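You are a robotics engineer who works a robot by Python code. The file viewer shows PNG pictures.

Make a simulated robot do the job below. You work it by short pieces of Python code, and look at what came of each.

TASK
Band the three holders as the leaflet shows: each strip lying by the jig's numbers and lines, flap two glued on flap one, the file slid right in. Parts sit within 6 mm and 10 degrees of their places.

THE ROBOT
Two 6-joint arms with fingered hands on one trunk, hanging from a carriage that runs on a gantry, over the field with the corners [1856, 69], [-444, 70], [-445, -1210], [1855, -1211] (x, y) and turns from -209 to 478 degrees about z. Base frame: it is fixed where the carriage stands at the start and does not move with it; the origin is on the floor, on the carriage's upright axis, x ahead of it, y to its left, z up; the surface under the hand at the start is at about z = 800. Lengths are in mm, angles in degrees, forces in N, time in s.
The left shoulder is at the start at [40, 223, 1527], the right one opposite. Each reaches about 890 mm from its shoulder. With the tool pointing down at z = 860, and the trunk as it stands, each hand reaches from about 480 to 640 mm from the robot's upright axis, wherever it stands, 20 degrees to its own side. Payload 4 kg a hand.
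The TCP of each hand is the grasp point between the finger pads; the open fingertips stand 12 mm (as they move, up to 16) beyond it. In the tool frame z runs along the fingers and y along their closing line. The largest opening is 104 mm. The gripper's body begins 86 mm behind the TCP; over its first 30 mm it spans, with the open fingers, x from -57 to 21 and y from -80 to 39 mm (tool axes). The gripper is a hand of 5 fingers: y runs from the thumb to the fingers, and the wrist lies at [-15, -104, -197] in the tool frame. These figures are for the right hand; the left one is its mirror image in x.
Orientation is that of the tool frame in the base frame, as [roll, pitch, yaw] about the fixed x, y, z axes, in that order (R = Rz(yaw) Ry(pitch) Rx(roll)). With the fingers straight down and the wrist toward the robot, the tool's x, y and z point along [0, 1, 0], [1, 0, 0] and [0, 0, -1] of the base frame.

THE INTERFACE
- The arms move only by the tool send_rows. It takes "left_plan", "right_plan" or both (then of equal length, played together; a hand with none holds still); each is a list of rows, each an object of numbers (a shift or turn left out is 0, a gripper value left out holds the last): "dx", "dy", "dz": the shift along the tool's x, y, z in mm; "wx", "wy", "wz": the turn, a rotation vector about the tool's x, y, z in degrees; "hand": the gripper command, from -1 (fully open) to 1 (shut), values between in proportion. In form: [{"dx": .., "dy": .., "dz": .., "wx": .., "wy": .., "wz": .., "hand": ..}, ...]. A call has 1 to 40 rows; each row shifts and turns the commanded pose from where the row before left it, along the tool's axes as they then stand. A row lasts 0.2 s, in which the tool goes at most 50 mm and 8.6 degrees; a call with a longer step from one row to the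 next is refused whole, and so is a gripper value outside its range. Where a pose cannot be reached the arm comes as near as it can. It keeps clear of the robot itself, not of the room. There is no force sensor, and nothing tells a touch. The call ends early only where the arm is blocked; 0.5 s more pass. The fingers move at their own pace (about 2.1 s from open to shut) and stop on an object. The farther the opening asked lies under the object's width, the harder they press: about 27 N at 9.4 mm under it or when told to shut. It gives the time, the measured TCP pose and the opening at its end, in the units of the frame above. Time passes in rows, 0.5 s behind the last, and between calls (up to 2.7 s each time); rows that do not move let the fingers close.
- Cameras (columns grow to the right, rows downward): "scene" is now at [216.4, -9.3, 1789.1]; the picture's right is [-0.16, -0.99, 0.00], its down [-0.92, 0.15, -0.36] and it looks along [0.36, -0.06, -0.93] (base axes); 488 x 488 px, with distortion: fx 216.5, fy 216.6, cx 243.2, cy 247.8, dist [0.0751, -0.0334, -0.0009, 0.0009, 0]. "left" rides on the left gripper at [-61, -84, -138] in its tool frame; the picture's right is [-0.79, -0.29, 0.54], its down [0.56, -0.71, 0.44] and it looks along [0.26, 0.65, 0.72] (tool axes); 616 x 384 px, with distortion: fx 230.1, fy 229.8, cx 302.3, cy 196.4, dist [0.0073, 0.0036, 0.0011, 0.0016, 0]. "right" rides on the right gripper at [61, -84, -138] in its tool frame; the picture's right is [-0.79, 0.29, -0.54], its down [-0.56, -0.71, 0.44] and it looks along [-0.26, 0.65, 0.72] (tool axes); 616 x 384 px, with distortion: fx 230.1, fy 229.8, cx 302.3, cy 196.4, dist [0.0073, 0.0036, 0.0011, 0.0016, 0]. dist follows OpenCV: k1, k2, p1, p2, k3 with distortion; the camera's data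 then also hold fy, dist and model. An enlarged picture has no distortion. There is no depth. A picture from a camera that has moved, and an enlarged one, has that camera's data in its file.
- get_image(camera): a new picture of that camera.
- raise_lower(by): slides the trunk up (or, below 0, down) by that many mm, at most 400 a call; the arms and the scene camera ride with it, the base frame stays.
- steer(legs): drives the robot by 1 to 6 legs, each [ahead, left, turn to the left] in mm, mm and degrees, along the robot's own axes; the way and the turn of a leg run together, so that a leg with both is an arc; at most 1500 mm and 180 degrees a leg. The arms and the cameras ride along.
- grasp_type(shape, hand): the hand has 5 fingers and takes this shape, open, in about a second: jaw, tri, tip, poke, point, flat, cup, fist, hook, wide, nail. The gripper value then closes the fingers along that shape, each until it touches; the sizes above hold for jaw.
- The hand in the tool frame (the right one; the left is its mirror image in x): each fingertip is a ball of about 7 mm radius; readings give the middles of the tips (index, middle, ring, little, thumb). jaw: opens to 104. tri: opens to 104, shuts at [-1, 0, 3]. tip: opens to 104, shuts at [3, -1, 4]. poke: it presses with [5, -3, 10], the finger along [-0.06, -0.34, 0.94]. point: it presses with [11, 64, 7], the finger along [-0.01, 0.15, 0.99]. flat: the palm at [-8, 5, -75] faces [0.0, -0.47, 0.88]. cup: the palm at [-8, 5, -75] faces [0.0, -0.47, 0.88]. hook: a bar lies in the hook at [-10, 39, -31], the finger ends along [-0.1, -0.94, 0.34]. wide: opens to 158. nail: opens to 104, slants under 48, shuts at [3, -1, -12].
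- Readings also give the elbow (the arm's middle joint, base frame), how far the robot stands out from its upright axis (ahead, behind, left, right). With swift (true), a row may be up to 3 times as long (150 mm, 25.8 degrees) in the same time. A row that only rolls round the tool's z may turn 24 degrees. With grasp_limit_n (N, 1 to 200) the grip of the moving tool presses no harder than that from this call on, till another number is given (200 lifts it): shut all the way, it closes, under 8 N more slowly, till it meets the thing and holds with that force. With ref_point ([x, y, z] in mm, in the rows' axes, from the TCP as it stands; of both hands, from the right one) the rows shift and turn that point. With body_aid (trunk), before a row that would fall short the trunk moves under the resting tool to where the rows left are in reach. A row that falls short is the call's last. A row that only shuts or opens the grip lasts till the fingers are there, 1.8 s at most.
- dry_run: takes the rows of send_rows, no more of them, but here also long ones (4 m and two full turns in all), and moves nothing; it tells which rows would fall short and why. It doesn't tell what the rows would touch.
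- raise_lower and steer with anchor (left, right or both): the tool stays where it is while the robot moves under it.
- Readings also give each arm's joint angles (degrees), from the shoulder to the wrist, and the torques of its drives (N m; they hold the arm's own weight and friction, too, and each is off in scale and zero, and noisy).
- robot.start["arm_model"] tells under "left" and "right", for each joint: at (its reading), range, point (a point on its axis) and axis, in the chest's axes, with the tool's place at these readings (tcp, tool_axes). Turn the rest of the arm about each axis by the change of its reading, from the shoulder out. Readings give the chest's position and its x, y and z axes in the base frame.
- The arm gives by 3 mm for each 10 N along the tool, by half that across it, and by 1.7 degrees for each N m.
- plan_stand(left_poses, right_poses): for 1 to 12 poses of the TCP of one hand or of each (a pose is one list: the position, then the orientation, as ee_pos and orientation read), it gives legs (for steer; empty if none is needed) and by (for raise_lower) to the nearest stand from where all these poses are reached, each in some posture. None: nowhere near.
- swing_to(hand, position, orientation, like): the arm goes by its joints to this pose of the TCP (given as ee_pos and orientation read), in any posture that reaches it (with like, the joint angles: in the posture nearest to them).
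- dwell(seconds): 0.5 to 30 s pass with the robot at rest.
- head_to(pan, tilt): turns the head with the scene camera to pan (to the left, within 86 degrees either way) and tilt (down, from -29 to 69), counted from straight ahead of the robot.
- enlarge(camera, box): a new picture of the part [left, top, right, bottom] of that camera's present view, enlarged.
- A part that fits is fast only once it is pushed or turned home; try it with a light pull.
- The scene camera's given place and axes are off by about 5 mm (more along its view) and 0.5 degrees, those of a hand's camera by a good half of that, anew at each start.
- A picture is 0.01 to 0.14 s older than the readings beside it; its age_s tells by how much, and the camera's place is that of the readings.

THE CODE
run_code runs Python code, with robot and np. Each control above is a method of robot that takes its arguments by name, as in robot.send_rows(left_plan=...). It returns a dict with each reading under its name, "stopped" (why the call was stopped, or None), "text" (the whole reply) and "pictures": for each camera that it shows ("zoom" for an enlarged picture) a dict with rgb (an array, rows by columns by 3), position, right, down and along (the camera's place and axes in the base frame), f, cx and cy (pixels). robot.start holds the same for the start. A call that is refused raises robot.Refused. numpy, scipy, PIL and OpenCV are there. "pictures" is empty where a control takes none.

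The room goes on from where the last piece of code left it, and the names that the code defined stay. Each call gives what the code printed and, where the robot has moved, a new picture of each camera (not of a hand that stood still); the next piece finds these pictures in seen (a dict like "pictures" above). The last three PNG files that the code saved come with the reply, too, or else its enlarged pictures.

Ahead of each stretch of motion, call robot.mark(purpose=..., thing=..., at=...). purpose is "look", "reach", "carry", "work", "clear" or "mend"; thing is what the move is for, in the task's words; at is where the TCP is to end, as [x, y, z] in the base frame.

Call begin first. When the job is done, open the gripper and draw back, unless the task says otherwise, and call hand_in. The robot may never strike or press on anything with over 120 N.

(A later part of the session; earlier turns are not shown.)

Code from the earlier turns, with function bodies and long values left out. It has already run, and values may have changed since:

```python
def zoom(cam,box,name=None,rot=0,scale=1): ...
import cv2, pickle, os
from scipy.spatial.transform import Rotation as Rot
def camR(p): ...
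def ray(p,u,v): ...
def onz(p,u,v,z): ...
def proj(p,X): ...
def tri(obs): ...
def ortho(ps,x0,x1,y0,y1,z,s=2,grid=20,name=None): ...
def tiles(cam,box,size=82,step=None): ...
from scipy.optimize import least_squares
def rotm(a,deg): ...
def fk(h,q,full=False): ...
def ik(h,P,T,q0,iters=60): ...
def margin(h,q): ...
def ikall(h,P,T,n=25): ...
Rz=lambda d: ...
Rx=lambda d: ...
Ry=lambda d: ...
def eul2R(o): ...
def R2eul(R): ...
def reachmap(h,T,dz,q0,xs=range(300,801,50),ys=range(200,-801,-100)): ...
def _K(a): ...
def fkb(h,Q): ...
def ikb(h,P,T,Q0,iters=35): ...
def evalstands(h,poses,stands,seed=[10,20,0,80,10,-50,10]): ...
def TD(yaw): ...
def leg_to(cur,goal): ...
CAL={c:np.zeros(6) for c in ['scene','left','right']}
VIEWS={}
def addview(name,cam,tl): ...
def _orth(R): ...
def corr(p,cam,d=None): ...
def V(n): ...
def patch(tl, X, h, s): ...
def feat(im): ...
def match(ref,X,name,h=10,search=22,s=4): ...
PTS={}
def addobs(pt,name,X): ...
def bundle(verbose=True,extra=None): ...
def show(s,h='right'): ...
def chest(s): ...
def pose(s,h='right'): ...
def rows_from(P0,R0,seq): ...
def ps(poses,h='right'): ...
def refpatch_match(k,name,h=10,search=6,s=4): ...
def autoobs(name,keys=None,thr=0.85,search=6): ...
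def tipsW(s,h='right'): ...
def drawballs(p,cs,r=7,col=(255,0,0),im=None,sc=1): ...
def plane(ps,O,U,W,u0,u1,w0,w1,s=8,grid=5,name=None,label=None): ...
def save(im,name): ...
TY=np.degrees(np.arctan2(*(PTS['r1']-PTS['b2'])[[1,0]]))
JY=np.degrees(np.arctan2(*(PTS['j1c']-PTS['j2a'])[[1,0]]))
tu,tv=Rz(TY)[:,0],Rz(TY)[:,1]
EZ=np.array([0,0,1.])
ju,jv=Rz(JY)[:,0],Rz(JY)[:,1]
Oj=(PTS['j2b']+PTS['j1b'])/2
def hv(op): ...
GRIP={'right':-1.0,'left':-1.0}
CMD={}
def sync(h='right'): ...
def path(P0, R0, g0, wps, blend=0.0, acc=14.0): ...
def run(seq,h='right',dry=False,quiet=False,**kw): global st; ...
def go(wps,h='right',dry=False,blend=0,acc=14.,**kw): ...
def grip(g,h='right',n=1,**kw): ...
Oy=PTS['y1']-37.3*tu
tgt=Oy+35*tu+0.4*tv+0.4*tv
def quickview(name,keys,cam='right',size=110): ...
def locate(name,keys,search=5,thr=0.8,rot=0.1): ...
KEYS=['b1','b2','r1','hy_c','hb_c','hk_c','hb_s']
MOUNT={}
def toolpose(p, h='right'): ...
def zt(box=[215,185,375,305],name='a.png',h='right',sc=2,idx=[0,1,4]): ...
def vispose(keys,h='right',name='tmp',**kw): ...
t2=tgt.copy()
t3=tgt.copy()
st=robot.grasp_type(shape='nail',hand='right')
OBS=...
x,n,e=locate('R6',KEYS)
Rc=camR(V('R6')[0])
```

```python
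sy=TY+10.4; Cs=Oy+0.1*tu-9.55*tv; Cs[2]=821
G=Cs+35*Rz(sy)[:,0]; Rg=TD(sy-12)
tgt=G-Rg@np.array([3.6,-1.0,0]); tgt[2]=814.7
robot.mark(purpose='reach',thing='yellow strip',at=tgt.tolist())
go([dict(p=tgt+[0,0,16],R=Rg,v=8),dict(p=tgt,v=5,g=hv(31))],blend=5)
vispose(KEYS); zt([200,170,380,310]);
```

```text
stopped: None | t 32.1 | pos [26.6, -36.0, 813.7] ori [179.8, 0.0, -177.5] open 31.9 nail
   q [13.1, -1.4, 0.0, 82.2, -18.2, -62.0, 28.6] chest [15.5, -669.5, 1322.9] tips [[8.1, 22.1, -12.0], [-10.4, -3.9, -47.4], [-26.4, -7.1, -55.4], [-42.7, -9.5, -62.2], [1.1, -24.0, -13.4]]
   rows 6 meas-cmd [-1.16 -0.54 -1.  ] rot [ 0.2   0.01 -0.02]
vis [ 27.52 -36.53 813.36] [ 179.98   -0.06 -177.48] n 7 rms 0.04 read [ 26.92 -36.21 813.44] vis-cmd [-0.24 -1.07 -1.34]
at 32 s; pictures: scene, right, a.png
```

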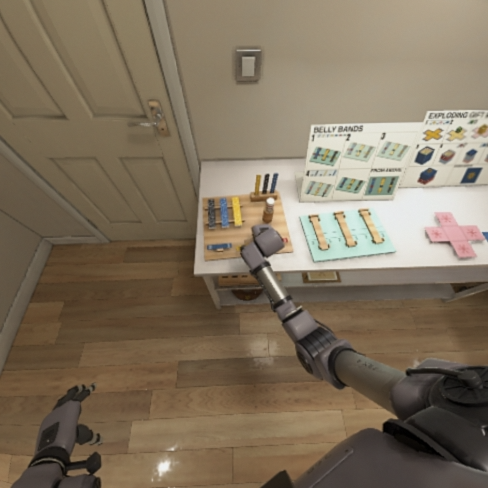

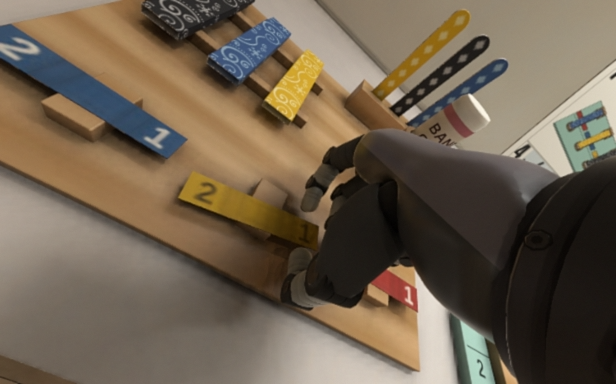

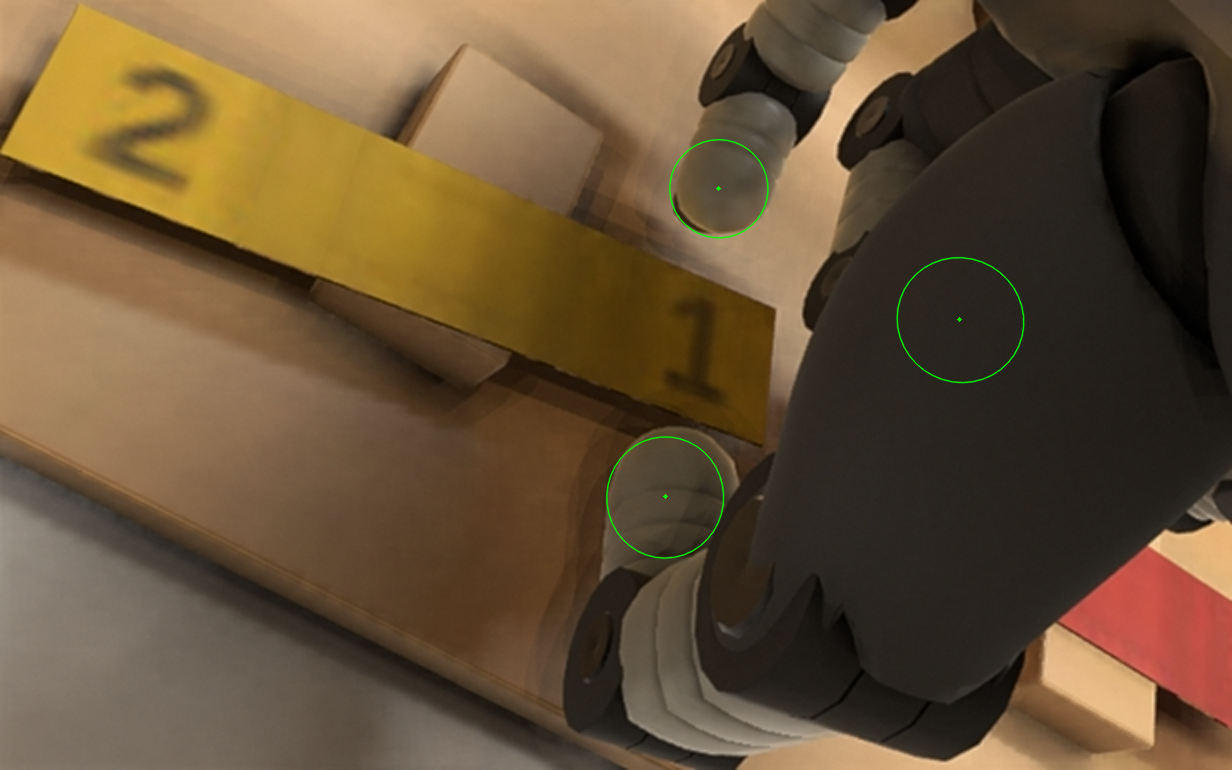

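```python
run([(*CMD['right'],hv(o)) for o in [27,23,20,17,14]],grasp_limit_n=3)
zt([200,170,380,310]);
```

```text
stopped: None | t 35.0 | pos [26.6, -36.0, 813.8] ori [179.8, -0.1, -177.5] open 16.1 nail
   q [13.1, -1.4, 0.0, 82.2, -18.2, -62.0, 28.6] chest [15.5, -669.4, 1322.9] tips [[7.2, 13.3, -12.2], [-9.6, -2.7, -52.0], [-26.0, -6.9, -60.3], [-42.2, -10.1, -65.6], [1.2, -17.0, -12.6]]
   rows 5 meas-cmd [-1.16 -0.54 -0.9 ] rot [ 0.2   0.11 -0.02]
at 35 s; pictures: scene, right, a.png
```

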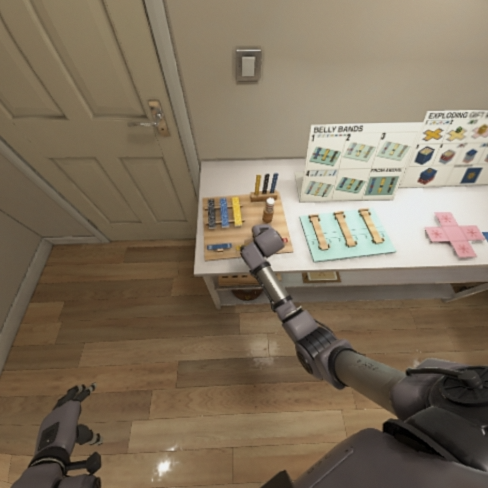

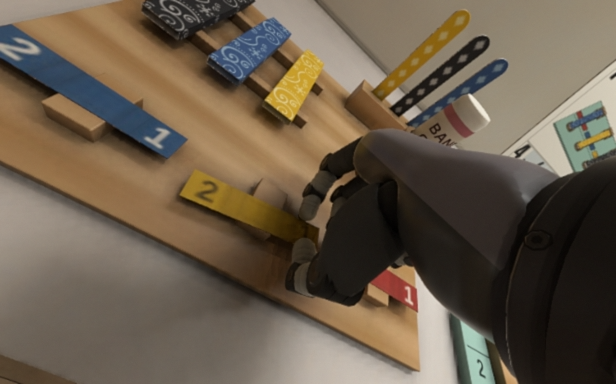

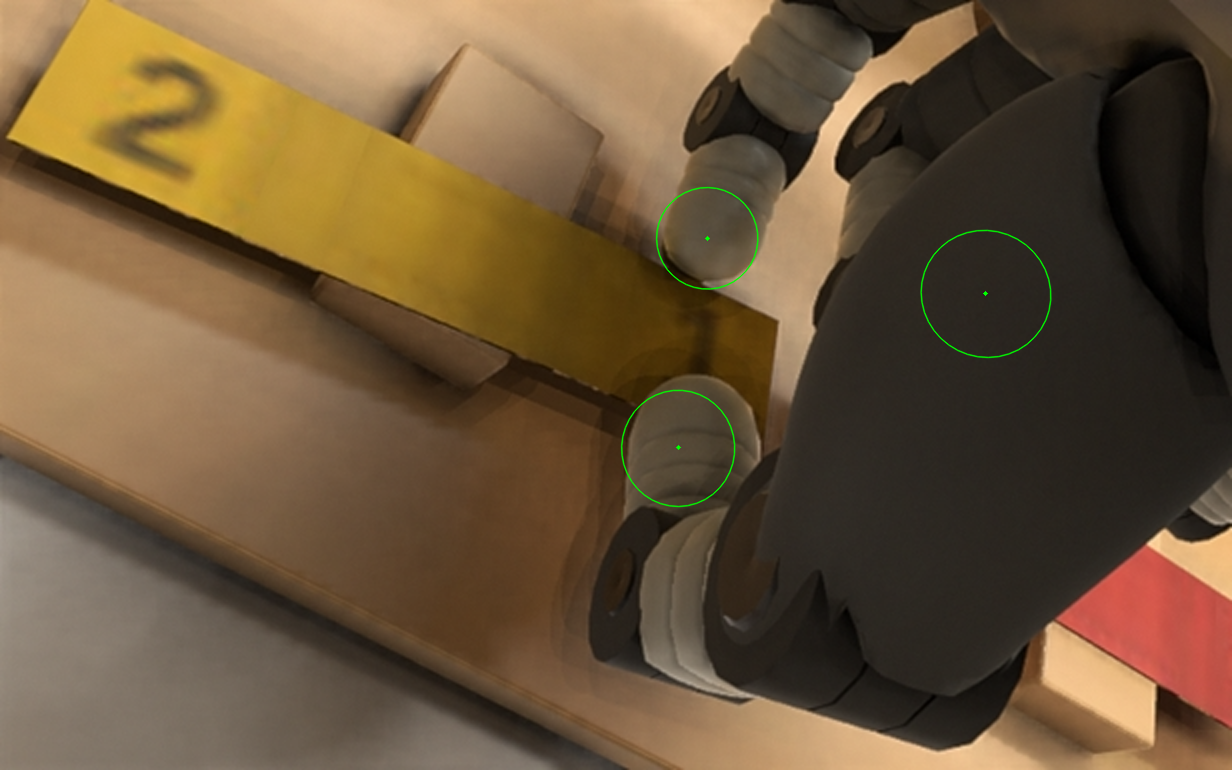

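```python
robot.mark(purpose='carry',thing='yellow strip',at=[545,20,815])
go([dict(p=CMD['right'][0]+[0,0,25],v=6)])
zt([200,170,380,310]);
```

```text
stopped: None | t 36.4 | pos [27.1, -37.5, 840.5] ori [179.8, -0.1, -177.5] open 16.2 nail
   q [13.4, -1.6, 0.0, 86.6, -17.6, -66.5, 27.0] chest [15.6, -669.4, 1322.9] tips [[7.2, 13.3, -12.2], [-10.3, -3.9, -53.5], [-26.6, -5.8, -60.2], [-41.7, -9.1, -66.3], [1.0, -16.1, -13.2]]
   rows 5 meas-cmd [-0.66 -2.04  0.8 ] rot [ 0.2   0.11 -0.02]
at 36 s; pictures: scene, right, a.png
```

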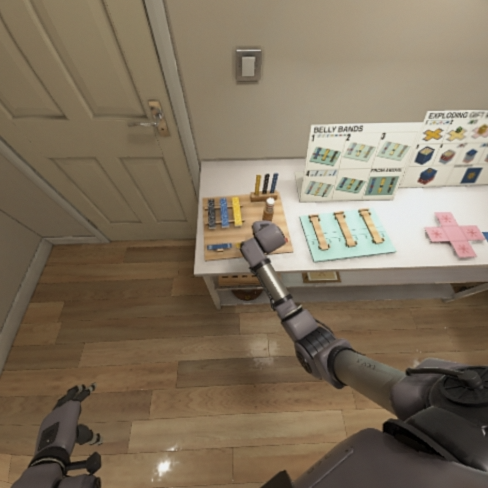

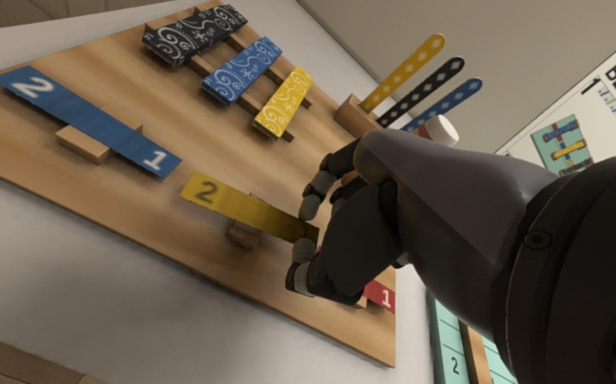

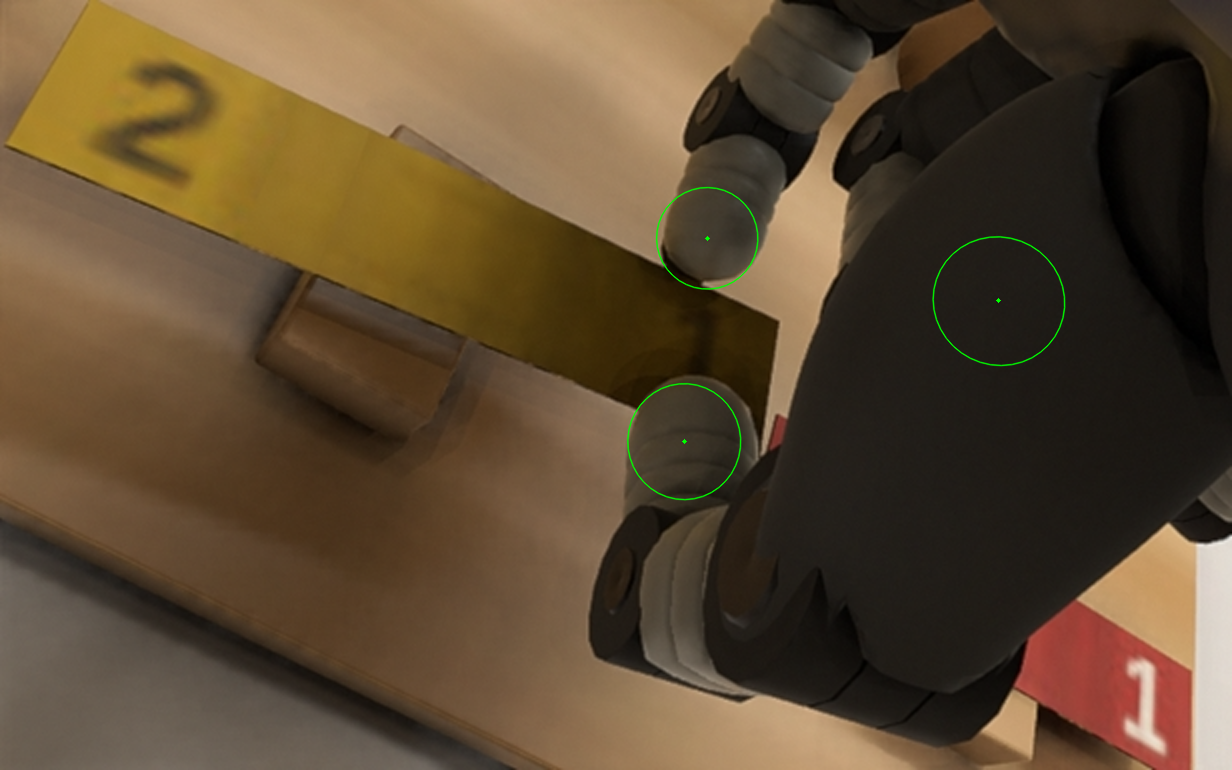

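```python
def edge_pts(p,A,B,n=14,w=12,t0=0.08,t1=0.92,pol=0):
    # strongest colour edge across the projected segment A-B
    im=cv2.GaussianBlur(p['rgb'].astype(np.float32),(0,0),0.9); a,b=proj(p,[A,B]); d=(b-a)/np.linalg.norm(b-a); nn=np.array([-d[1],d[0]]); out=[]
    s=np.arange(-w,w+0.01,0.25); H,W=im.shape[:2]
    for t in np.linspace(t0,t1,n):
        c=proj(p,np.array(A)+(np.array(B)-A)*t)[0]
        if not(w<c[0]<W-w and w<c[1]<H-w): continue
        prof=0
        for k in (-2,-1,0,1,2):
            xy=(c+k*d+np.outer(s,nn)).astype(np.float32); prof=prof+cv2.remap(im,xy[None,:,0],xy[None,:,1],cv2.INTER_LINEAR)[0]
        g=np.linalg.norm(np.gradient(prof/5,axis=0),axis=1)*np.exp(-0.5*(s/(w*0.8))**2); i=np.argmax(g)
        if g[i]>0.5: out.append(c+s[i]*nn)
    return out
def fit_model(tl,segs,X0,R0,sig=(3,3,3,8,8,8),ws=(25,10,5),name=None,verbose=True):
    # segs: list of (A,B[,t0,t1]) in the part's frame; fits pose to image edges
    x=np.zeros(6); X0=np.array(X0,float)
    def T(x): return X0+R0@x[:3], R0@Rot.from_rotvec(np.radians(x[3:])).as_matrix()
    for w in ws:
        X,R=T(x); ob=[]
        for p in tl:
            for sg in segs:
                A,B=np.array(sg[0],float),np.array(sg[1],float); t=sg[2:] if len(sg)>2 else (0.08,0.92)
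                for uv in edge_pts(p,X+R@A,X+R@B,n=max(5,int(np.linalg.norm(B-A)*(t[1]-t[0])/3)),w=w,t0=t[0],t1=t[1]):
                    o,d=ray(p,*uv); ob.append((o,d,A,B,p,uv))
        O=np.array([o[0] for o in ob]);D=np.array([o[1] for o in ob]);AA=np.array([o[2] for o in ob]);BB=np.array([o[3] for o in ob])
        def res(x):
            X,R=T(x); A=AA@R.T+X; E=(BB-AA)@R.T; n=np.cross(D,E); n/=np.linalg.norm(n,axis=1)[:,None]
            return np.r_[np.einsum('ij,ij->i',A-O,n)/0.12,x/np.array(sig,float)]
        x=least_squares(res,x,loss='soft_l1',f_scale=3).x
        x=least_squares(res,x,loss='cauchy',f_scale=2).x
    X,R=T(x); r=res(x)[:-6]*0.12
    if verbose: print('fit',X,'eul',R2eul(R),'n',len(r),'median err %.2f'%np.median(np.abs(r)),'inl %.2f'%np.mean(np.abs(r)<0.3))
    if name:
        ims=[]
        for p in tl[:4]:
            im=cv2.resize(p['rgb'],None,fx=1,fy=1)
            for sg in segs:
                a,b=proj(p,[X+R@np.array(sg[0],float),X+R@np.array(sg[1],float)]); cv2.line(im,tuple(np.round(a*16).astype(int)),tuple(np.round(b*16).astype(int)),(0,255,0),1,cv2.LINE_AA,4)
            for o in ob:
                if o[4] is p: cv2.circle(im,tuple(np.round(o[5]).astype(int)),1,(255,0,0),-1)
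            ims.append(im)
        while len(ims)>1 and len(ims)%2: ims.append(ims[0]*0)
        save(ims[0] if len(ims)==1 else np.vstack([np.hstack(ims[i:i+2]) for i in range(0,len(ims),2)]),name)
    return X,R
SL,SW=49.35,10.35
def strip_segs(t1=0.72): return [((-SL,SW,0),(SL,SW,0),0.03,t1),((-SL,-SW,0),(SL,-SW,0),0.03,t1),((-SL,-SW,0),(-SL,SW,0)),((SL,SW,0),(SL,-SW,0),0.08,0.5)]
def toolview(boxes,h='right'):
    # pictures with the camera given in the tool frame
    out=[]
    for b in boxes:
        p=zoom(h,b); P,R=toolpose(p,h); q=corr(p,h)
        q['position']=R.T@(q['position']-P)
        for k in ['right','down','along']: q[k]=R.T@q[k]
        out.append(q)
    return out
def inhand_strip(boxes=[[170,160,340,266]],name='a.png',sg=1):
    tl=toolview(boxes); Rn=np.diag([-1,1,-1.])@Rz(12); X0=np.array([3.6,-1.0,-7.5])-sg*35*Rn[:,0]
    return fit_model(tl,strip_segs(),X0,Rn,name=name)
Xh,Rh=inhand_strip()
print('in base dirs',R2eul(CMD['right'][1]@Rh), 'grip pt',Xh+35*Rh[:,0])
BAND=[Oj+dx*ju+27.5*jv+9*EZ for dx in (-110,0,110)]; print(BAND)
Rt=Rz(JY)@Rh.T; Pt=BAND[2]-Rt@Xh; print(Pt,R2eul(Rt))
Rt=TD(JY-np.degrees(np.arctan2(Rh[1,0],-Rh[0,0])))
go([dict(p=CMD['right'][0]+[30,0,15]),dict(p=Pt+[0,0,40],R=Rt),dict(p=Pt,v=10)],dry=True,blend=20);
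```

```text
fit [37.29 -7.05 -7.1 ] eul [-176.44    0.76  170.3 ] n 54 median err 0.05 inl 0.96
in base dirs [ 3.56 -0.76 12.22] grip pt [ 2.8  -1.16 -7.56]
[array([289.76,  -7.1 , 822.14]), array([399.25,   3.51, 822.14]), array([508.74,  14.12, 822.14])]
[546.39  17.97 814.51] [-176.36   -0.15  175.81]
19 rows; every row is in reach
right fingertips at the last pose, as now bent (base frame): [[539.0, 31.0, 826.0], [555.0, 12.0, 867.0], [572.0, 9.0, 875.0], [587.0, 5.0, 880.0], [543.0, 1.0, 827.0]]
at 36 s; pictures: scene, a.png
```

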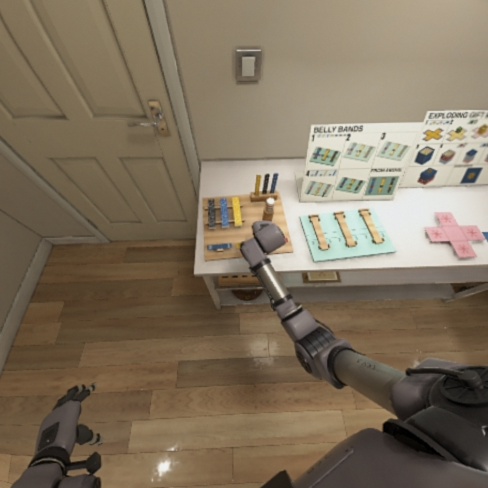

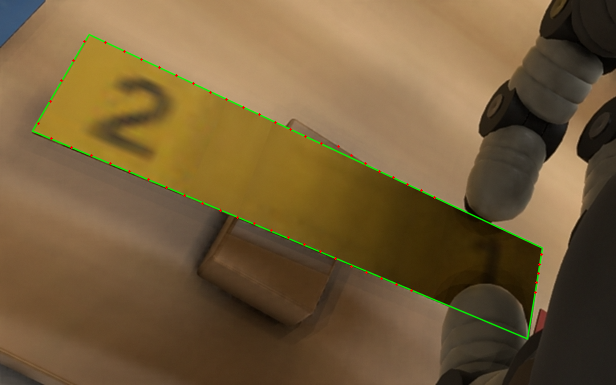

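```python
Rt=Rz(JY)@Rx(1.5)@Rh.T; Pt=BAND[2]-Rt@Xh
robot.mark(purpose='carry',thing='yellow strip',at=Pt.tolist())
go([dict(p=CMD['right'][0]+[40,3,15]),dict(p=Pt+[-40,-3,40],R=Rt,v=42),dict(p=Pt+[0,0,18],v=20)],blend=25);
JK=['j2a','j1a','j2b','j1b','j2c','j1c']
addview('R7','right',tiles('right',[0,60,420,384],size=150))
print(autoobs('R7',JK))
Xh,Rh=inhand_strip(name=None)
x,n,e=locate('R7',JK); print(x,n,e)
plane(V('R7'),Oj+9*EZ,ju,jv,-30,170,-50,140,s=6,grid=10,name='a.png');
```

```text
stopped: None | t 40.0 | pos [545.4, 18.3, 832.4] ori [-177.7, -0.6, 175.8] open 14.4 nail
   q [5.5, 57.0, 0.0, 48.8, 64.5, -38.9, -5.5] chest [15.5, -669.4, 1323.0] tips [[8.0, 13.2, -12.1], [-9.6, -4.0, -46.5], [-26.1, -7.6, -55.8], [-42.1, -9.8, -61.8], [2.3, -15.6, -13.3]]
   rows 16 meas-cmd [-0.97  0.13 -0.12] rot [-0.12  0.21 -0.02]
[]
fit [ 34.52 -15.13 -21.79] eul [-155.44  -10.36  163.92] n 26 median err 0.09 inl 0.96
Traceback (most recent call last):
  File "code38", line 9, in <module>
    x,n,e=locate('R7',JK); print(x,n,e)
          ~~~~~~^^^^^^^^^
  File "code28", line 18, in locate
    s=least_squares(res,np.zeros(6),loss='soft_l1',f_scale=2); return s.x,len(ob),float(np.sqrt(np.mean(res(s.x)[:-6]**2))*0.1)
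  File "code28", line 17, in res
    d=Rot.from_rotvec(np.radians(x[3:])).apply(D); return np.r_[np.cross(X-o-x[:3],d).ravel()/0.1,x[:3]/3,x[3:]/rot]
ValueError: Expected input of shape (3,) or (P, 3), got (0,).
at 40 s; pictures: scene, right, 307_zoom.png, 308_zoom.png, 309_zoom.png
```

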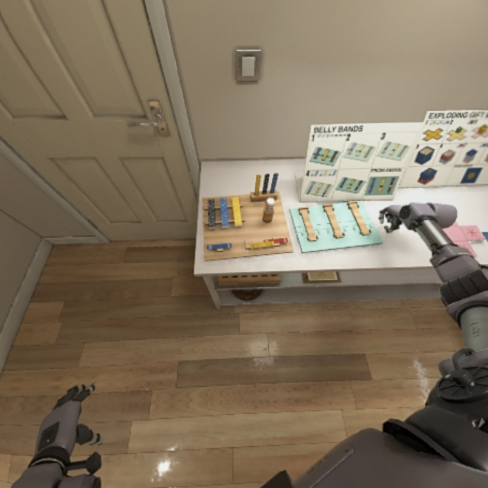

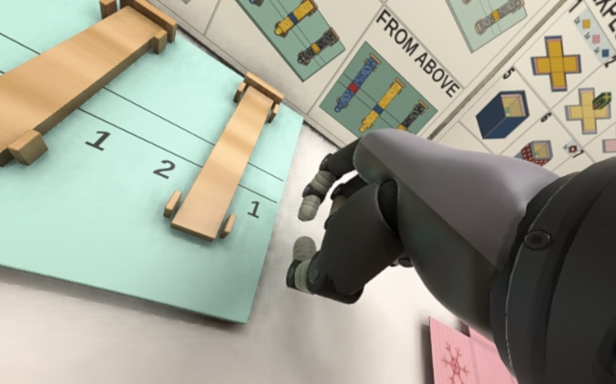

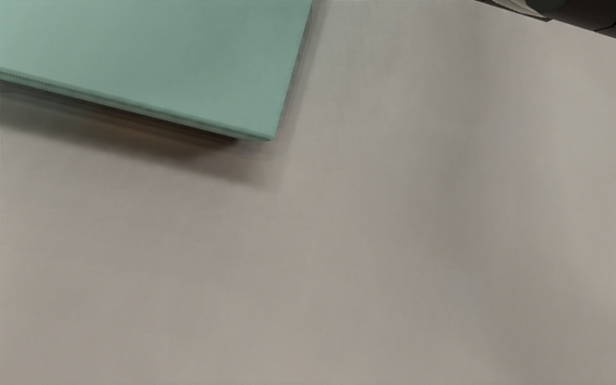

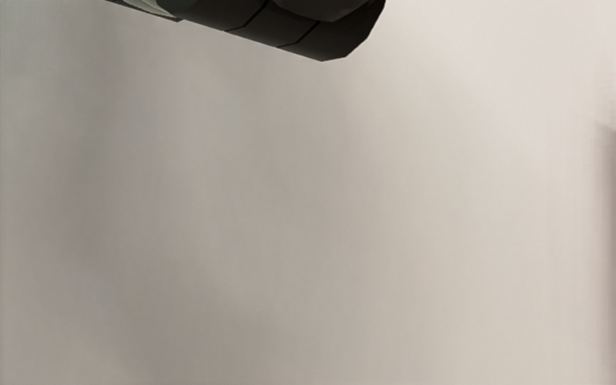

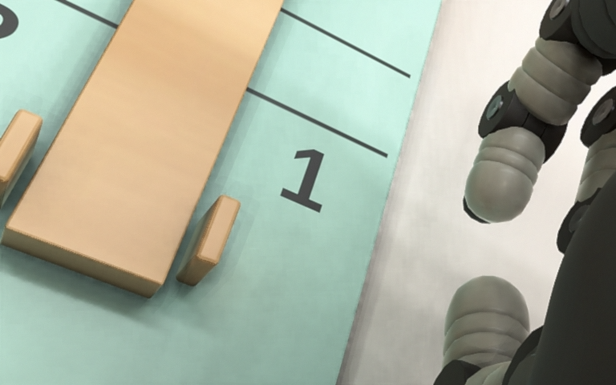

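```python
addview('S7','scene',tiles('scene',[195,165,405,275]))
print(autoobs('S7',[k for k in PTS if k[0]!='j']))
ortho(V('S7'),-240,620,-180,300,813,s=1.5,grid=20,name='a.png');
zoom('scene',[225,200,307,282],'b.png',scale=2.4)
zoom('scene',[295,185,395,285],'c.png',scale=2.4); print(st['text'])
```

```text
[('r1', [-0.1, -0.3], 0.94), ('b1', [-0.1, -0.7], 0.94), ('b2', [-0.1, -0.7], 0.96), ('hy_s', [0.1, -0.4], 0.94), ('hy_c', [-0.0, -0.4], 0.89), ('hy_t', [-0.4, -1.1], 0.93), ('hb_s', [-0.1, -0.5], 0.98), ('hb_c', [-0.1, -0.4], 0.97), ('hb_t', [-0.4, -1.0], 0.98), ('hk_s', [-0.1, -0.5], 0.97), ('hk_c', [-0.2, -0.4], 0.97)]
clock: 40.0
left_ee_pos: [-414.9, -546.4, 912.8]
left_orientation: [180.0, 0.1, -152.3]
left_opening: 104.2
left_shape: jaw
left_fingertips: [[-10.4, 57.8, 3.1], [10.4, 59.0, 4.5], [31.6, 58.7, -0.5], [53.8, 54.8, -18.2], [-0.1, -59.1, 2.1]]
left_joint angles: [-34.3, 29.5, 0.0, 140.8, 9.8, -67.6, 24.4]
left_joint torques: [0.19, 6.1, -0.01, 7.4, -1.03, 0.64, 0.05]
left_elbow: [-285.8, -947.7, 1062.1]
right_ee_pos: [545.4, 18.3, 832.4]
right_orientation: [-177.7, -0.6, 175.8]
right_opening: 14.4
right_shape: nail
right_fingertips: [[8.0, 13.2, -12.1], [-9.6, -4.0, -46.5], [-26.1, -7.6, -55.8], [-42.1, -9.8, -61.8], [2.3, -15.6, -13.3]]
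right_joint angles: [5.5, 57.0, 0.0, 48.8, 64.5, -38.9, -5.5]
right_joint torques: [5.13, 19.81, 0.18, 2.08, -0.85, 0.55, 0.22]
right_elbow: [431.8, -354.2, 1138.2]
right joints allow a turn about the tool's z of: [80.0, 0.0]
trunk travel left (down, up): [-575.0, 225.0]
robot x, y, heading: [14.6, -673.6, 117.7]
stands out: [423.0, 176.0, 466.0, 856.0]
chest position: [15.5, -669.4, 1323.0]
chest axes: [[-0.4628, 0.8864, 0.0001], [-0.8864, -0.4628, 0.0], [0.0, -0.0001, 1.0]]
head pan, tilt: [-29.9, 62.0]
at 40 s; pictures: a.png, b.png, c.png
```

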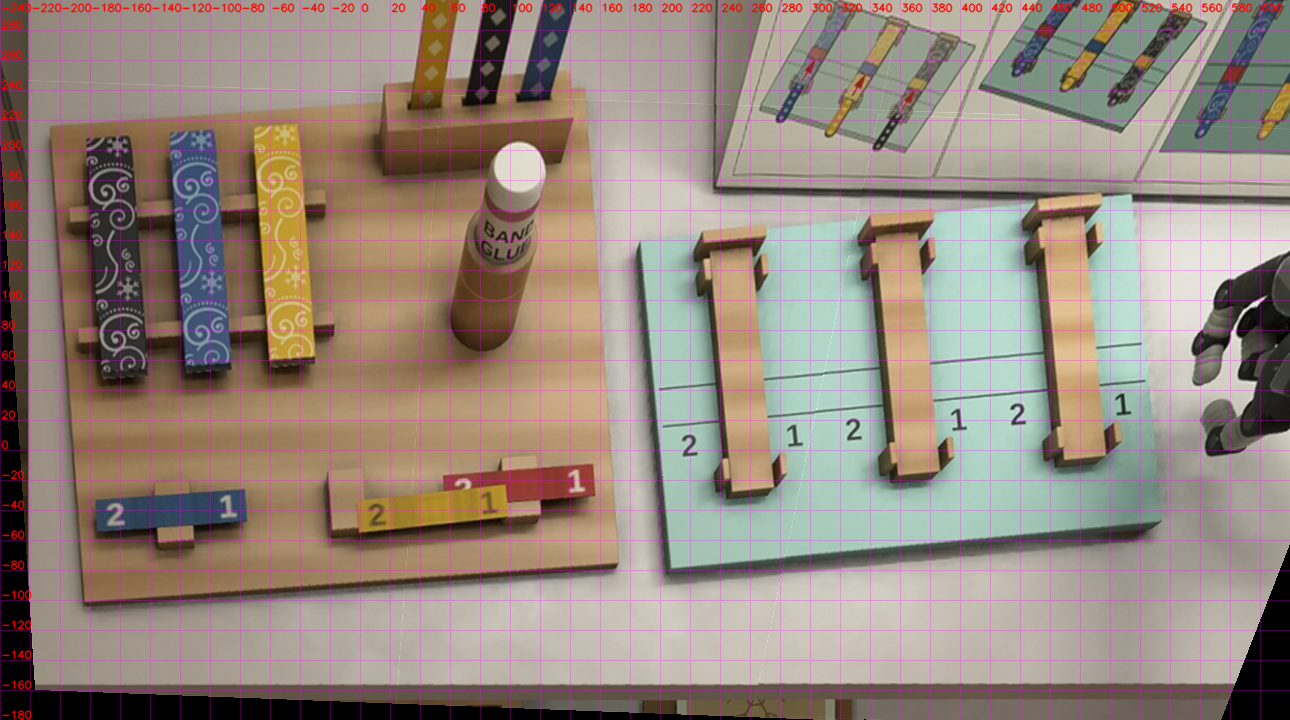

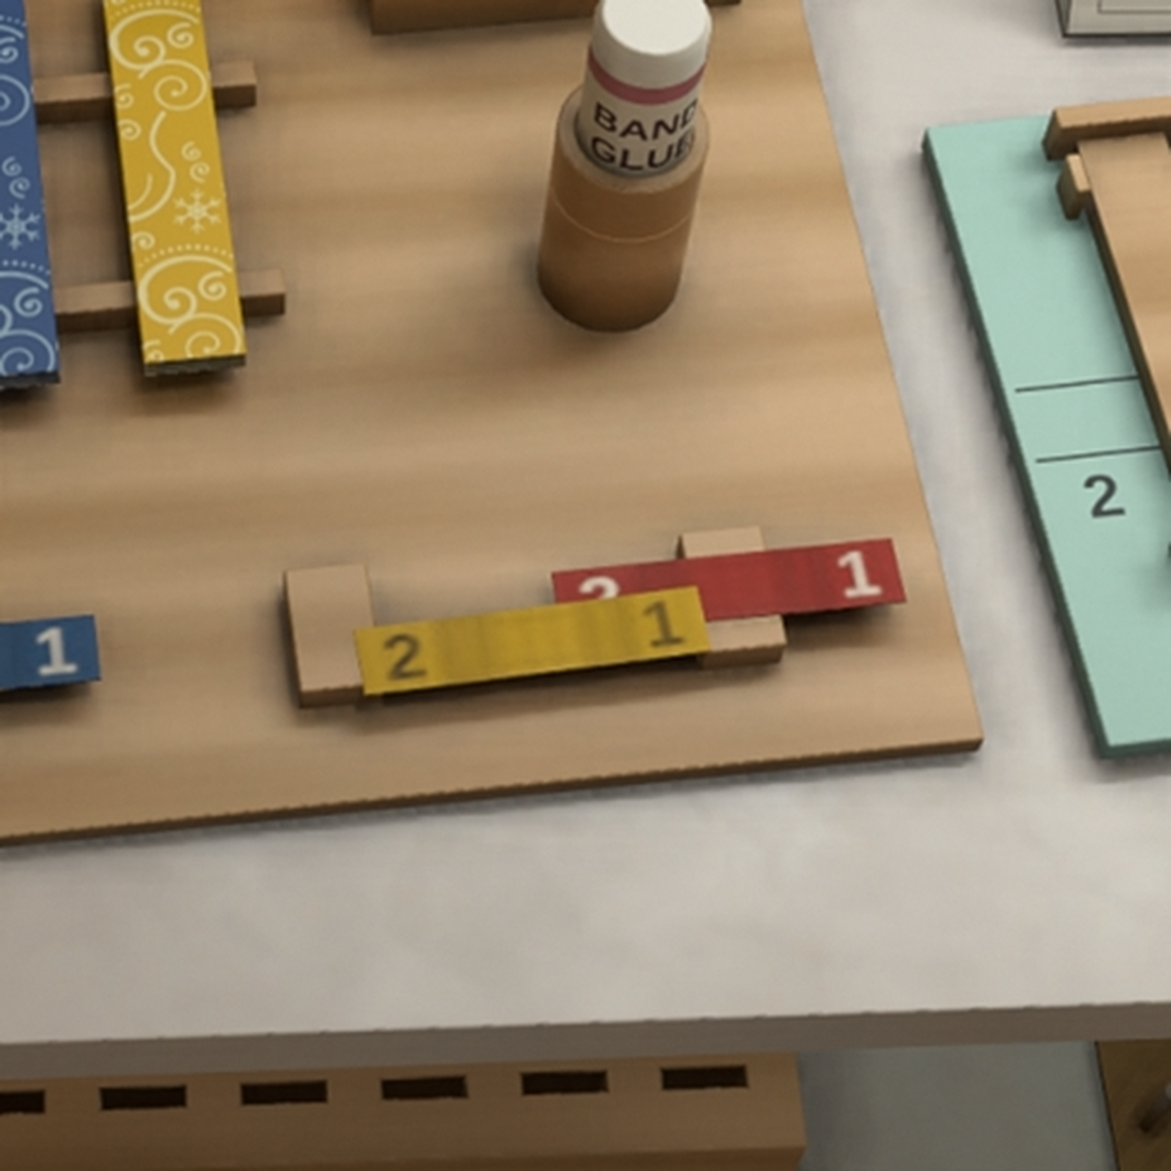

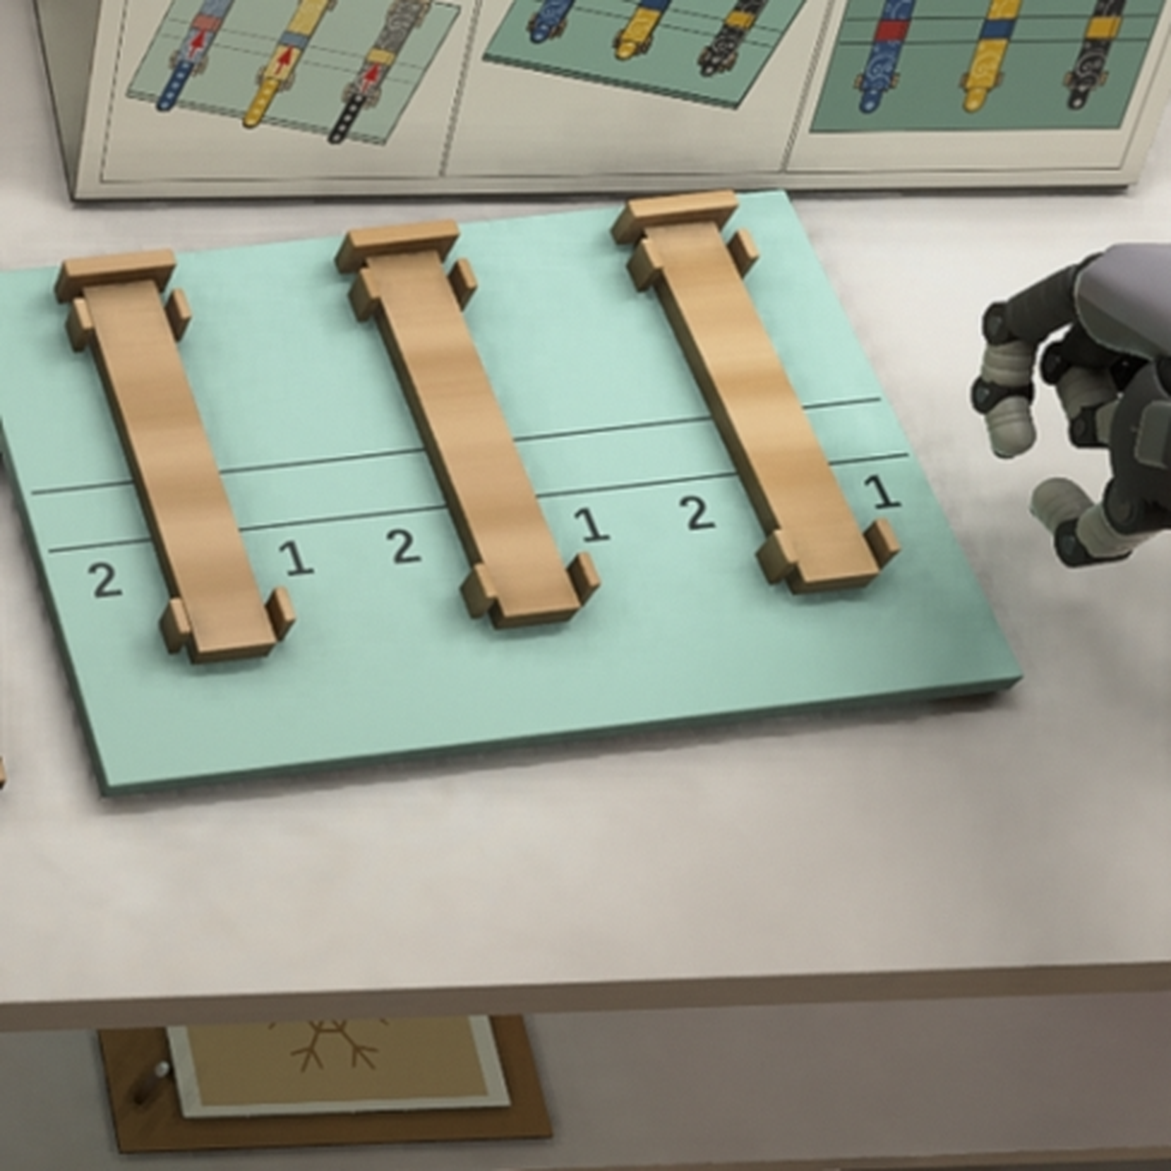

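```python
sh=np.array([-38,41,0.]); NJ=[]
for k in JK:
    a=patch(V('S3'),PTS[k],10,4)
    for n in ['S7','R7']:
        X=PTS[k]+sh; b=patch(V(n),X,20,4)
        if b is None: continue
        r=cv2.matchTemplate(feat(b),feat(a),cv2.TM_CCOEFF_NORMED); _,mx,_,(u,v)=cv2.minMaxLoc(r)
        Y=np.array([X[0]+u/4-10,X[1]-(v/4-10),X[2]]); print(k,n,Y-PTS[k],round(mx,2))
a=ortho(V('S3'),200,620,140,260,805,s=2.5,grid=20); b=ortho(V('S7'),200,620,140,260,805,s=2.5,grid=20)
save(np.vstack([a,b]),'a.png')
zt([270,180,373,245],'b.png',idx=[])
zoom('scene',[355,180,437,262],'c.png',scale=2.4);
```

```text
j2a S7 [-38.25  41.75   0.  ] 0.99
j1a S7 [-38.    41.75   0.  ] 0.99
j2b S7 [-37.75  41.     0.  ] 0.99
j1b S7 [-38.    41.25   0.  ] 0.99
j1b R7 [-38.5   42.75   0.  ] 0.98
j2c S7 [-38.    41.25   0.  ] 1.0
j2c R7 [-38.25  42.75   0.  ] 0.98
j1c S7 [-38.  41.   0.] 0.99
j1c R7 [-38.    42.25   0.  ] 0.98
at 40 s; pictures: a.png, b.png, c.png
```

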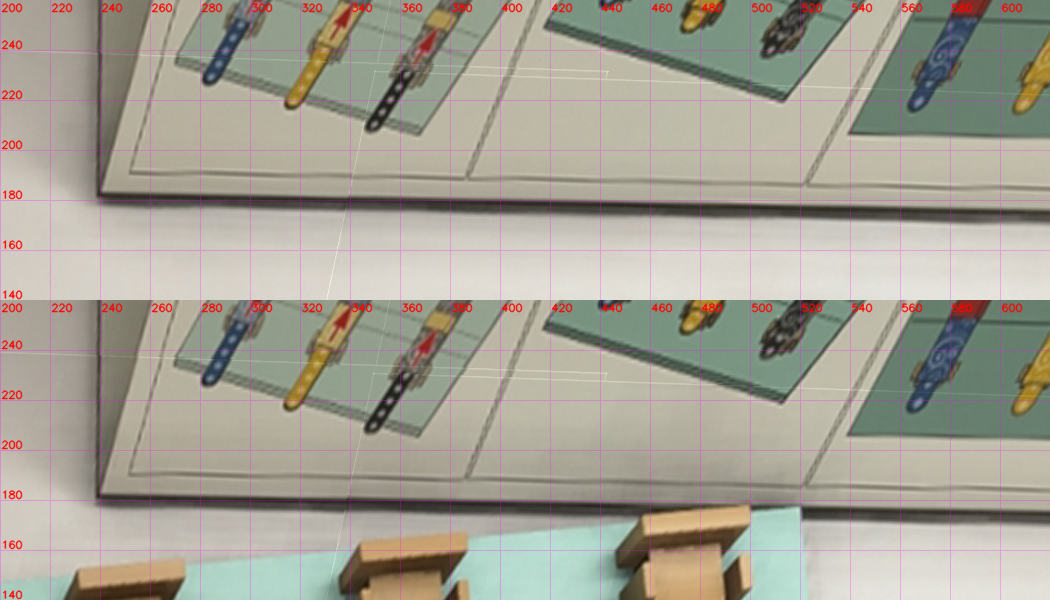

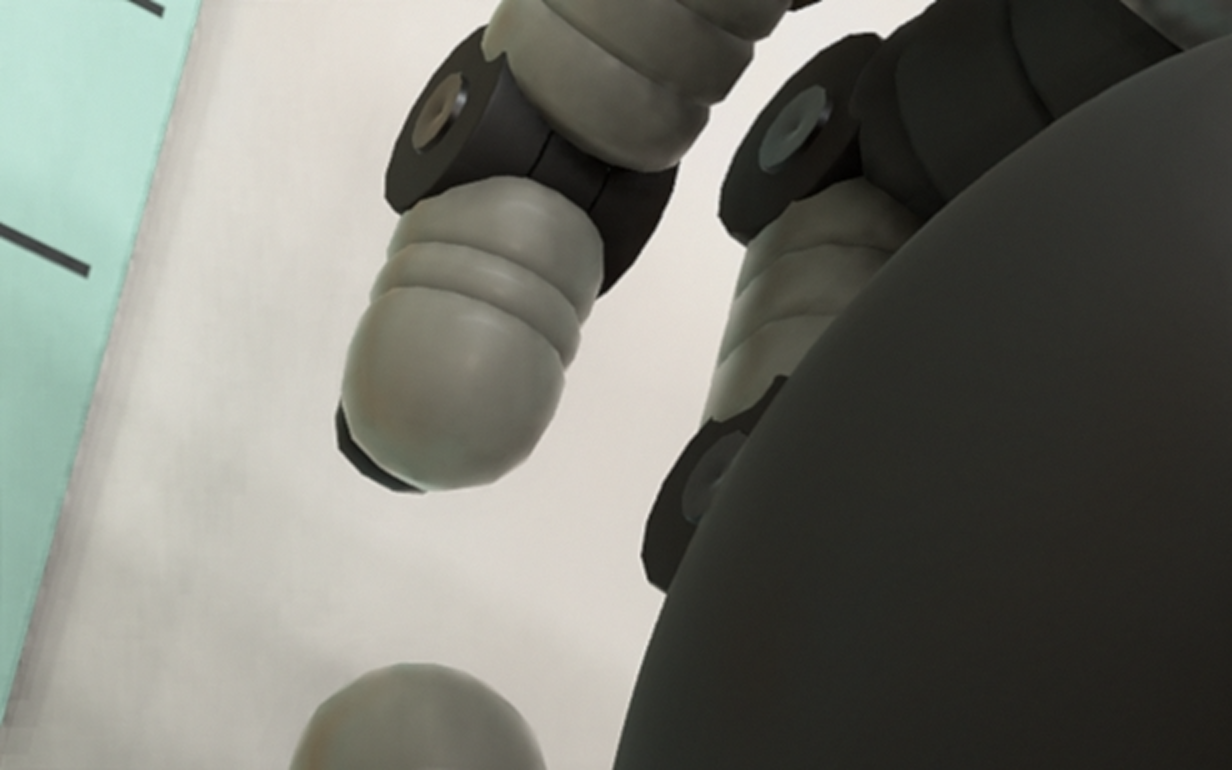

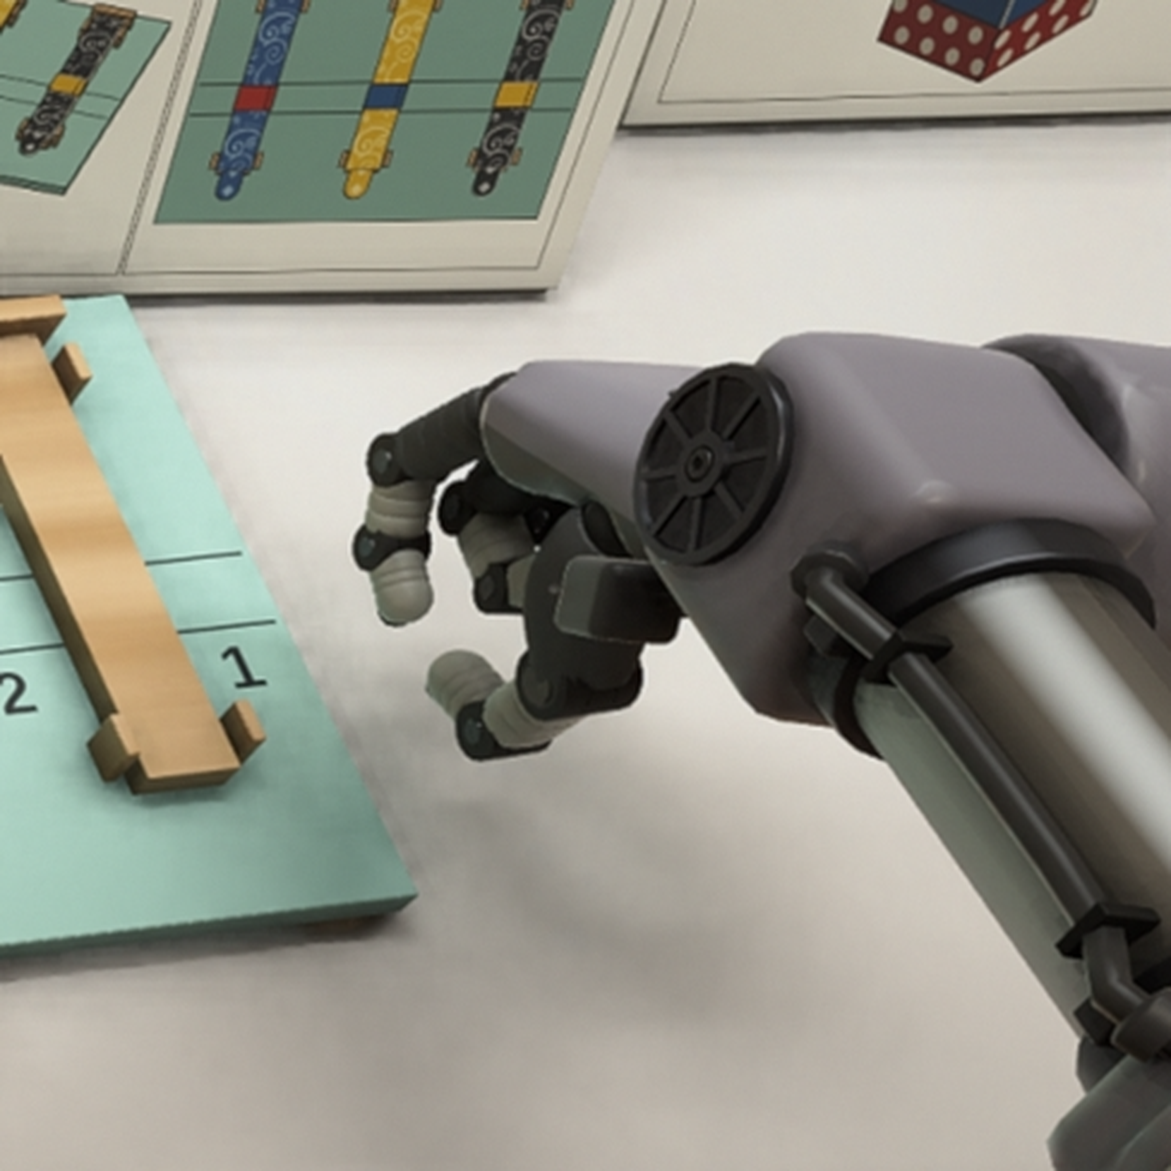

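```python
import inspect
for k in JK:
    PTS['o'+k[1:]]=PTS.pop(k)
    for o in [o for o in OBS if o[0]==k]: OBS[('o'+k[1:],o[1])]=OBS.pop(o)
sh=np.array([-38,42,0.])
for k in JK:
    ko='o'+k[1:]; p=V('S3')[0]; d=camR(p)@np.r_[OBS[(ko,'S3')],1]; X=p['position']+d*(PTS[ko][2]-p['position'][2])/d[2]
    a=patch(V('S3'),X,10,4)
    for n in ['S7','R7']:
        b=patch(V(n),X+sh,15,4)
        if b is None: continue
        r=cv2.matchTemplate(feat(b),feat(a),cv2.TM_CCOEFF_NORMED); _,mx,_,(u,v)=cv2.minMaxLoc(r)
        if mx>0.9:
            du=0.5*(r[v,u-1]-r[v,u+1])/(r[v,u-1]-2*r[v,u]+r[v,u+1]); dv=0.5*(r[v-1,u]-r[v+1,u])/(r[v-1,u]-2*r[v,u]+r[v+1,u])
            addobs(k,n,X+sh+[(u+du)/4-5,-((v+dv)/4-5),0])
for n in ['R6']: autoobs(n,KEYS)
GROUPS=[lambda k:k[0] in 'jo' and len(k)==3, lambda k:k[0]=='h' and k[2]=='_']
def bundle(verbose=True,extra=None):
    pk=list(PTS); vk=[v for v in VIEWS if any(o[1]==v for o in OBS)]; ck=list(CAL)
    pi={k:i for i,k in enumerate(pk)}; vi={k:i for i,k in enumerate(vk)}
    base={n:(np.array(VIEWS[n]['tiles'][0]['position'],float),_orth(camR(VIEWS[n]['tiles'][0]))) for n in vk}
    ob=list(OBS.items()); op=np.array([pi[o[0]] for o,_ in ob]); ov=np.array([vi[o[1]] for o,_ in ob]); oc=np.array([c for _,c in ob])
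    B0=np.array([base[n][0] for n in vk]); BR=np.array([base[n][1] for n in vk]); vc=np.array([ck.index(VIEWS[n]['cam']) for n in vk])
    sigc=np.array([[4,4,7,.5,.5,.5] if c=='scene' else [2.5,2.5,4.5,.3,.3,.3] for c in ck])
    sigv=np.array([[.7,.7,.7,.08,.08,.08] for n in vk])
    gs=[[pi[k] for k in pk if g(k)] for g in GROUPS]
    def un(x): return x[:18].reshape(3,6),x[18:18+6*len(vk)].reshape(-1,6),x[18+6*len(vk):].reshape(-1,3)
    def res(x,split=False):
        C,D,P=un(x); c=C[vc]+D
        R=BR@Rot.from_rotvec(np.radians(c[:,3:])).as_matrix(); o=B0+np.einsum('nij,nj->ni',BR,c[:,:3])
        pc=np.einsum('nji,nj->ni',R[ov],P[op]-o[ov]); e=(pc[:,:2]/pc[:,2:]-oc)*pc[:,2:]
        sg=0.05+pc[:,2:]*0.0002
        if split: return e
        r=[(e/sg).ravel(),(C/sigc).ravel(),(D/sigv).ravel()]
        for g in gs:
            if len(g)>1: r.append((P[g,2]-P[g,2].mean())/0.1)
        r.append([(P[pi['b1'],2]-820.9)/0.4])
        dd=np.array([P[pi[k]]-P[pi['o'+k[1:]]] for k in JK]); r.append(((dd-dd.mean(0))/0.1).ravel())
        return np.concatenate(r)
    x0=np.r_[np.array([CAL[c] for c in ck]).ravel(),np.array([VIEWS[n]['d'] for n in vk]).ravel(),np.array([PTS[k] for k in pk]).ravel()]
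    s=least_squares(res,x0,loss='soft_l1',f_scale=3.0,x_scale='jac',max_nfev=30)
    C,D,P=un(s.x)
    for i,c in enumerate(ck): CAL[c]=C[i].copy()
    for n in vk: VIEWS[n]['d']=D[vi[n]].copy()
    for k in pk: PTS[k]=P[pi[k]].copy()
    e=res(s.x,True)
    if verbose:
        for i,c in enumerate(ck): print(c,C[i])
        for n in vk: print(n,D[vi[n]],'rms %.2f'%np.sqrt((e[ov==vi[n]]**2).mean()),(ov==vi[n]).sum())
        if verbose>1:
            for k in pk: print(k,PTS[k])
bundle(2)
JY=np.degrees(np.arctan2(*(PTS['j1c']-PTS['j2a'])[[1,0]])); ju,jv=Rz(JY)[:,0],Rz(JY)[:,1]; Oj=(PTS['j2b']+PTS['j1b'])/2; print(JY,Oj)
plane(V('R7'),Oj+9*EZ,ju,jv,-30,170,-50,140,s=6,grid=10,name='a.png');
plane(V('S7'),[49,-39,821.3],tu,tv,-80,110,-30,40,s=6,grid=10,name='b.png');
```

```text
scene [ 3.72  3.29  3.25  0.11  0.3  -0.2 ]
left [-1.03  1.3  -0.05 -0.05 -0.13 -0.15]
right [-1.24  3.26 -7.79 -0.26  0.12 -0.15]
S0 [ 0.04 -0.03 -0.44 -0.05 -0.03 -0.02] rms 0.19 13
S1 [ 0.11  0.27 -0.13 -0.07 -0.01 -0.06] rms 0.06 7
S2 [ 0.07 -0.02  0.13  0.03  0.02  0.04] rms 0.09 18
L0 [-0.01 -0.24  0.2   0.01 -0.01 -0.01] rms 0.04 4
L2 [-0.07  0.34 -0.2  -0.01 -0.    0.  ] rms 0.05 3
R2 [ 0.33 -0.03 -0.23  0.01  0.04  0.04] rms 0.03 8
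R3 [-0.5   0.1  -0.85  0.   -0.04  0.04] rms 0.02 10
S3 [-0.13 -0.14  0.24  0.05  0.01  0.02] rms 0.10 17
R4 [ 0.5  -0.54  0.54  0.04 -0.01  0.02] rms 0.02 10
R6 [-0.26  0.6   0.38 -0.1   0.03 -0.04] rms 0.02 7
R7 [-0.16  0.11 -0.05  0.02 -0.   -0.07] rms 0.02 3
S7 [0.01 0.01 0.23 0.04 0.01 0.01] rms 0.11 17
r2 [ 67.67 -29.73 821.18]
r1 [141.94 -24.51 821.03]
b1 [-87.41 -40.94 820.93]
b2 [-161.37  -45.98  820.79]
hy_s [-42.88 105.81 827.1 ]
hy_c [-49.79  75.19 827.1 ]
hy_t [-56.54 195.69 826.97]
hb_s [-98.01 102.69 827.06]
hb_c [-104.86   70.18  827.05]
hb_t [-111.46  191.    826.99]
hk_s [-152.86   97.6   827.02]
hk_c [-159.75   67.02  827.02]
o2a [257.28 -38.45 812.96]
o1a [327.28 -31.27 812.95]
o2b [367.43 -27.26 812.95]
o1b [436.42 -21.   812.98]
o2c [476.54 -16.92 812.97]
o1c [546.7  -10.82 812.95]
j2a [219.52   3.44 812.97]
j1a [289.55  10.6  812.96]
j2b [329.72  14.58 812.95]
j1b [398.67  20.89 812.98]
j2c [438.83  24.93 812.96]
j1c [508.96  30.98 812.94]
5.434864674804105 [364.19  17.73 812.97]
at 40 s; pictures: a.png, b.png
```

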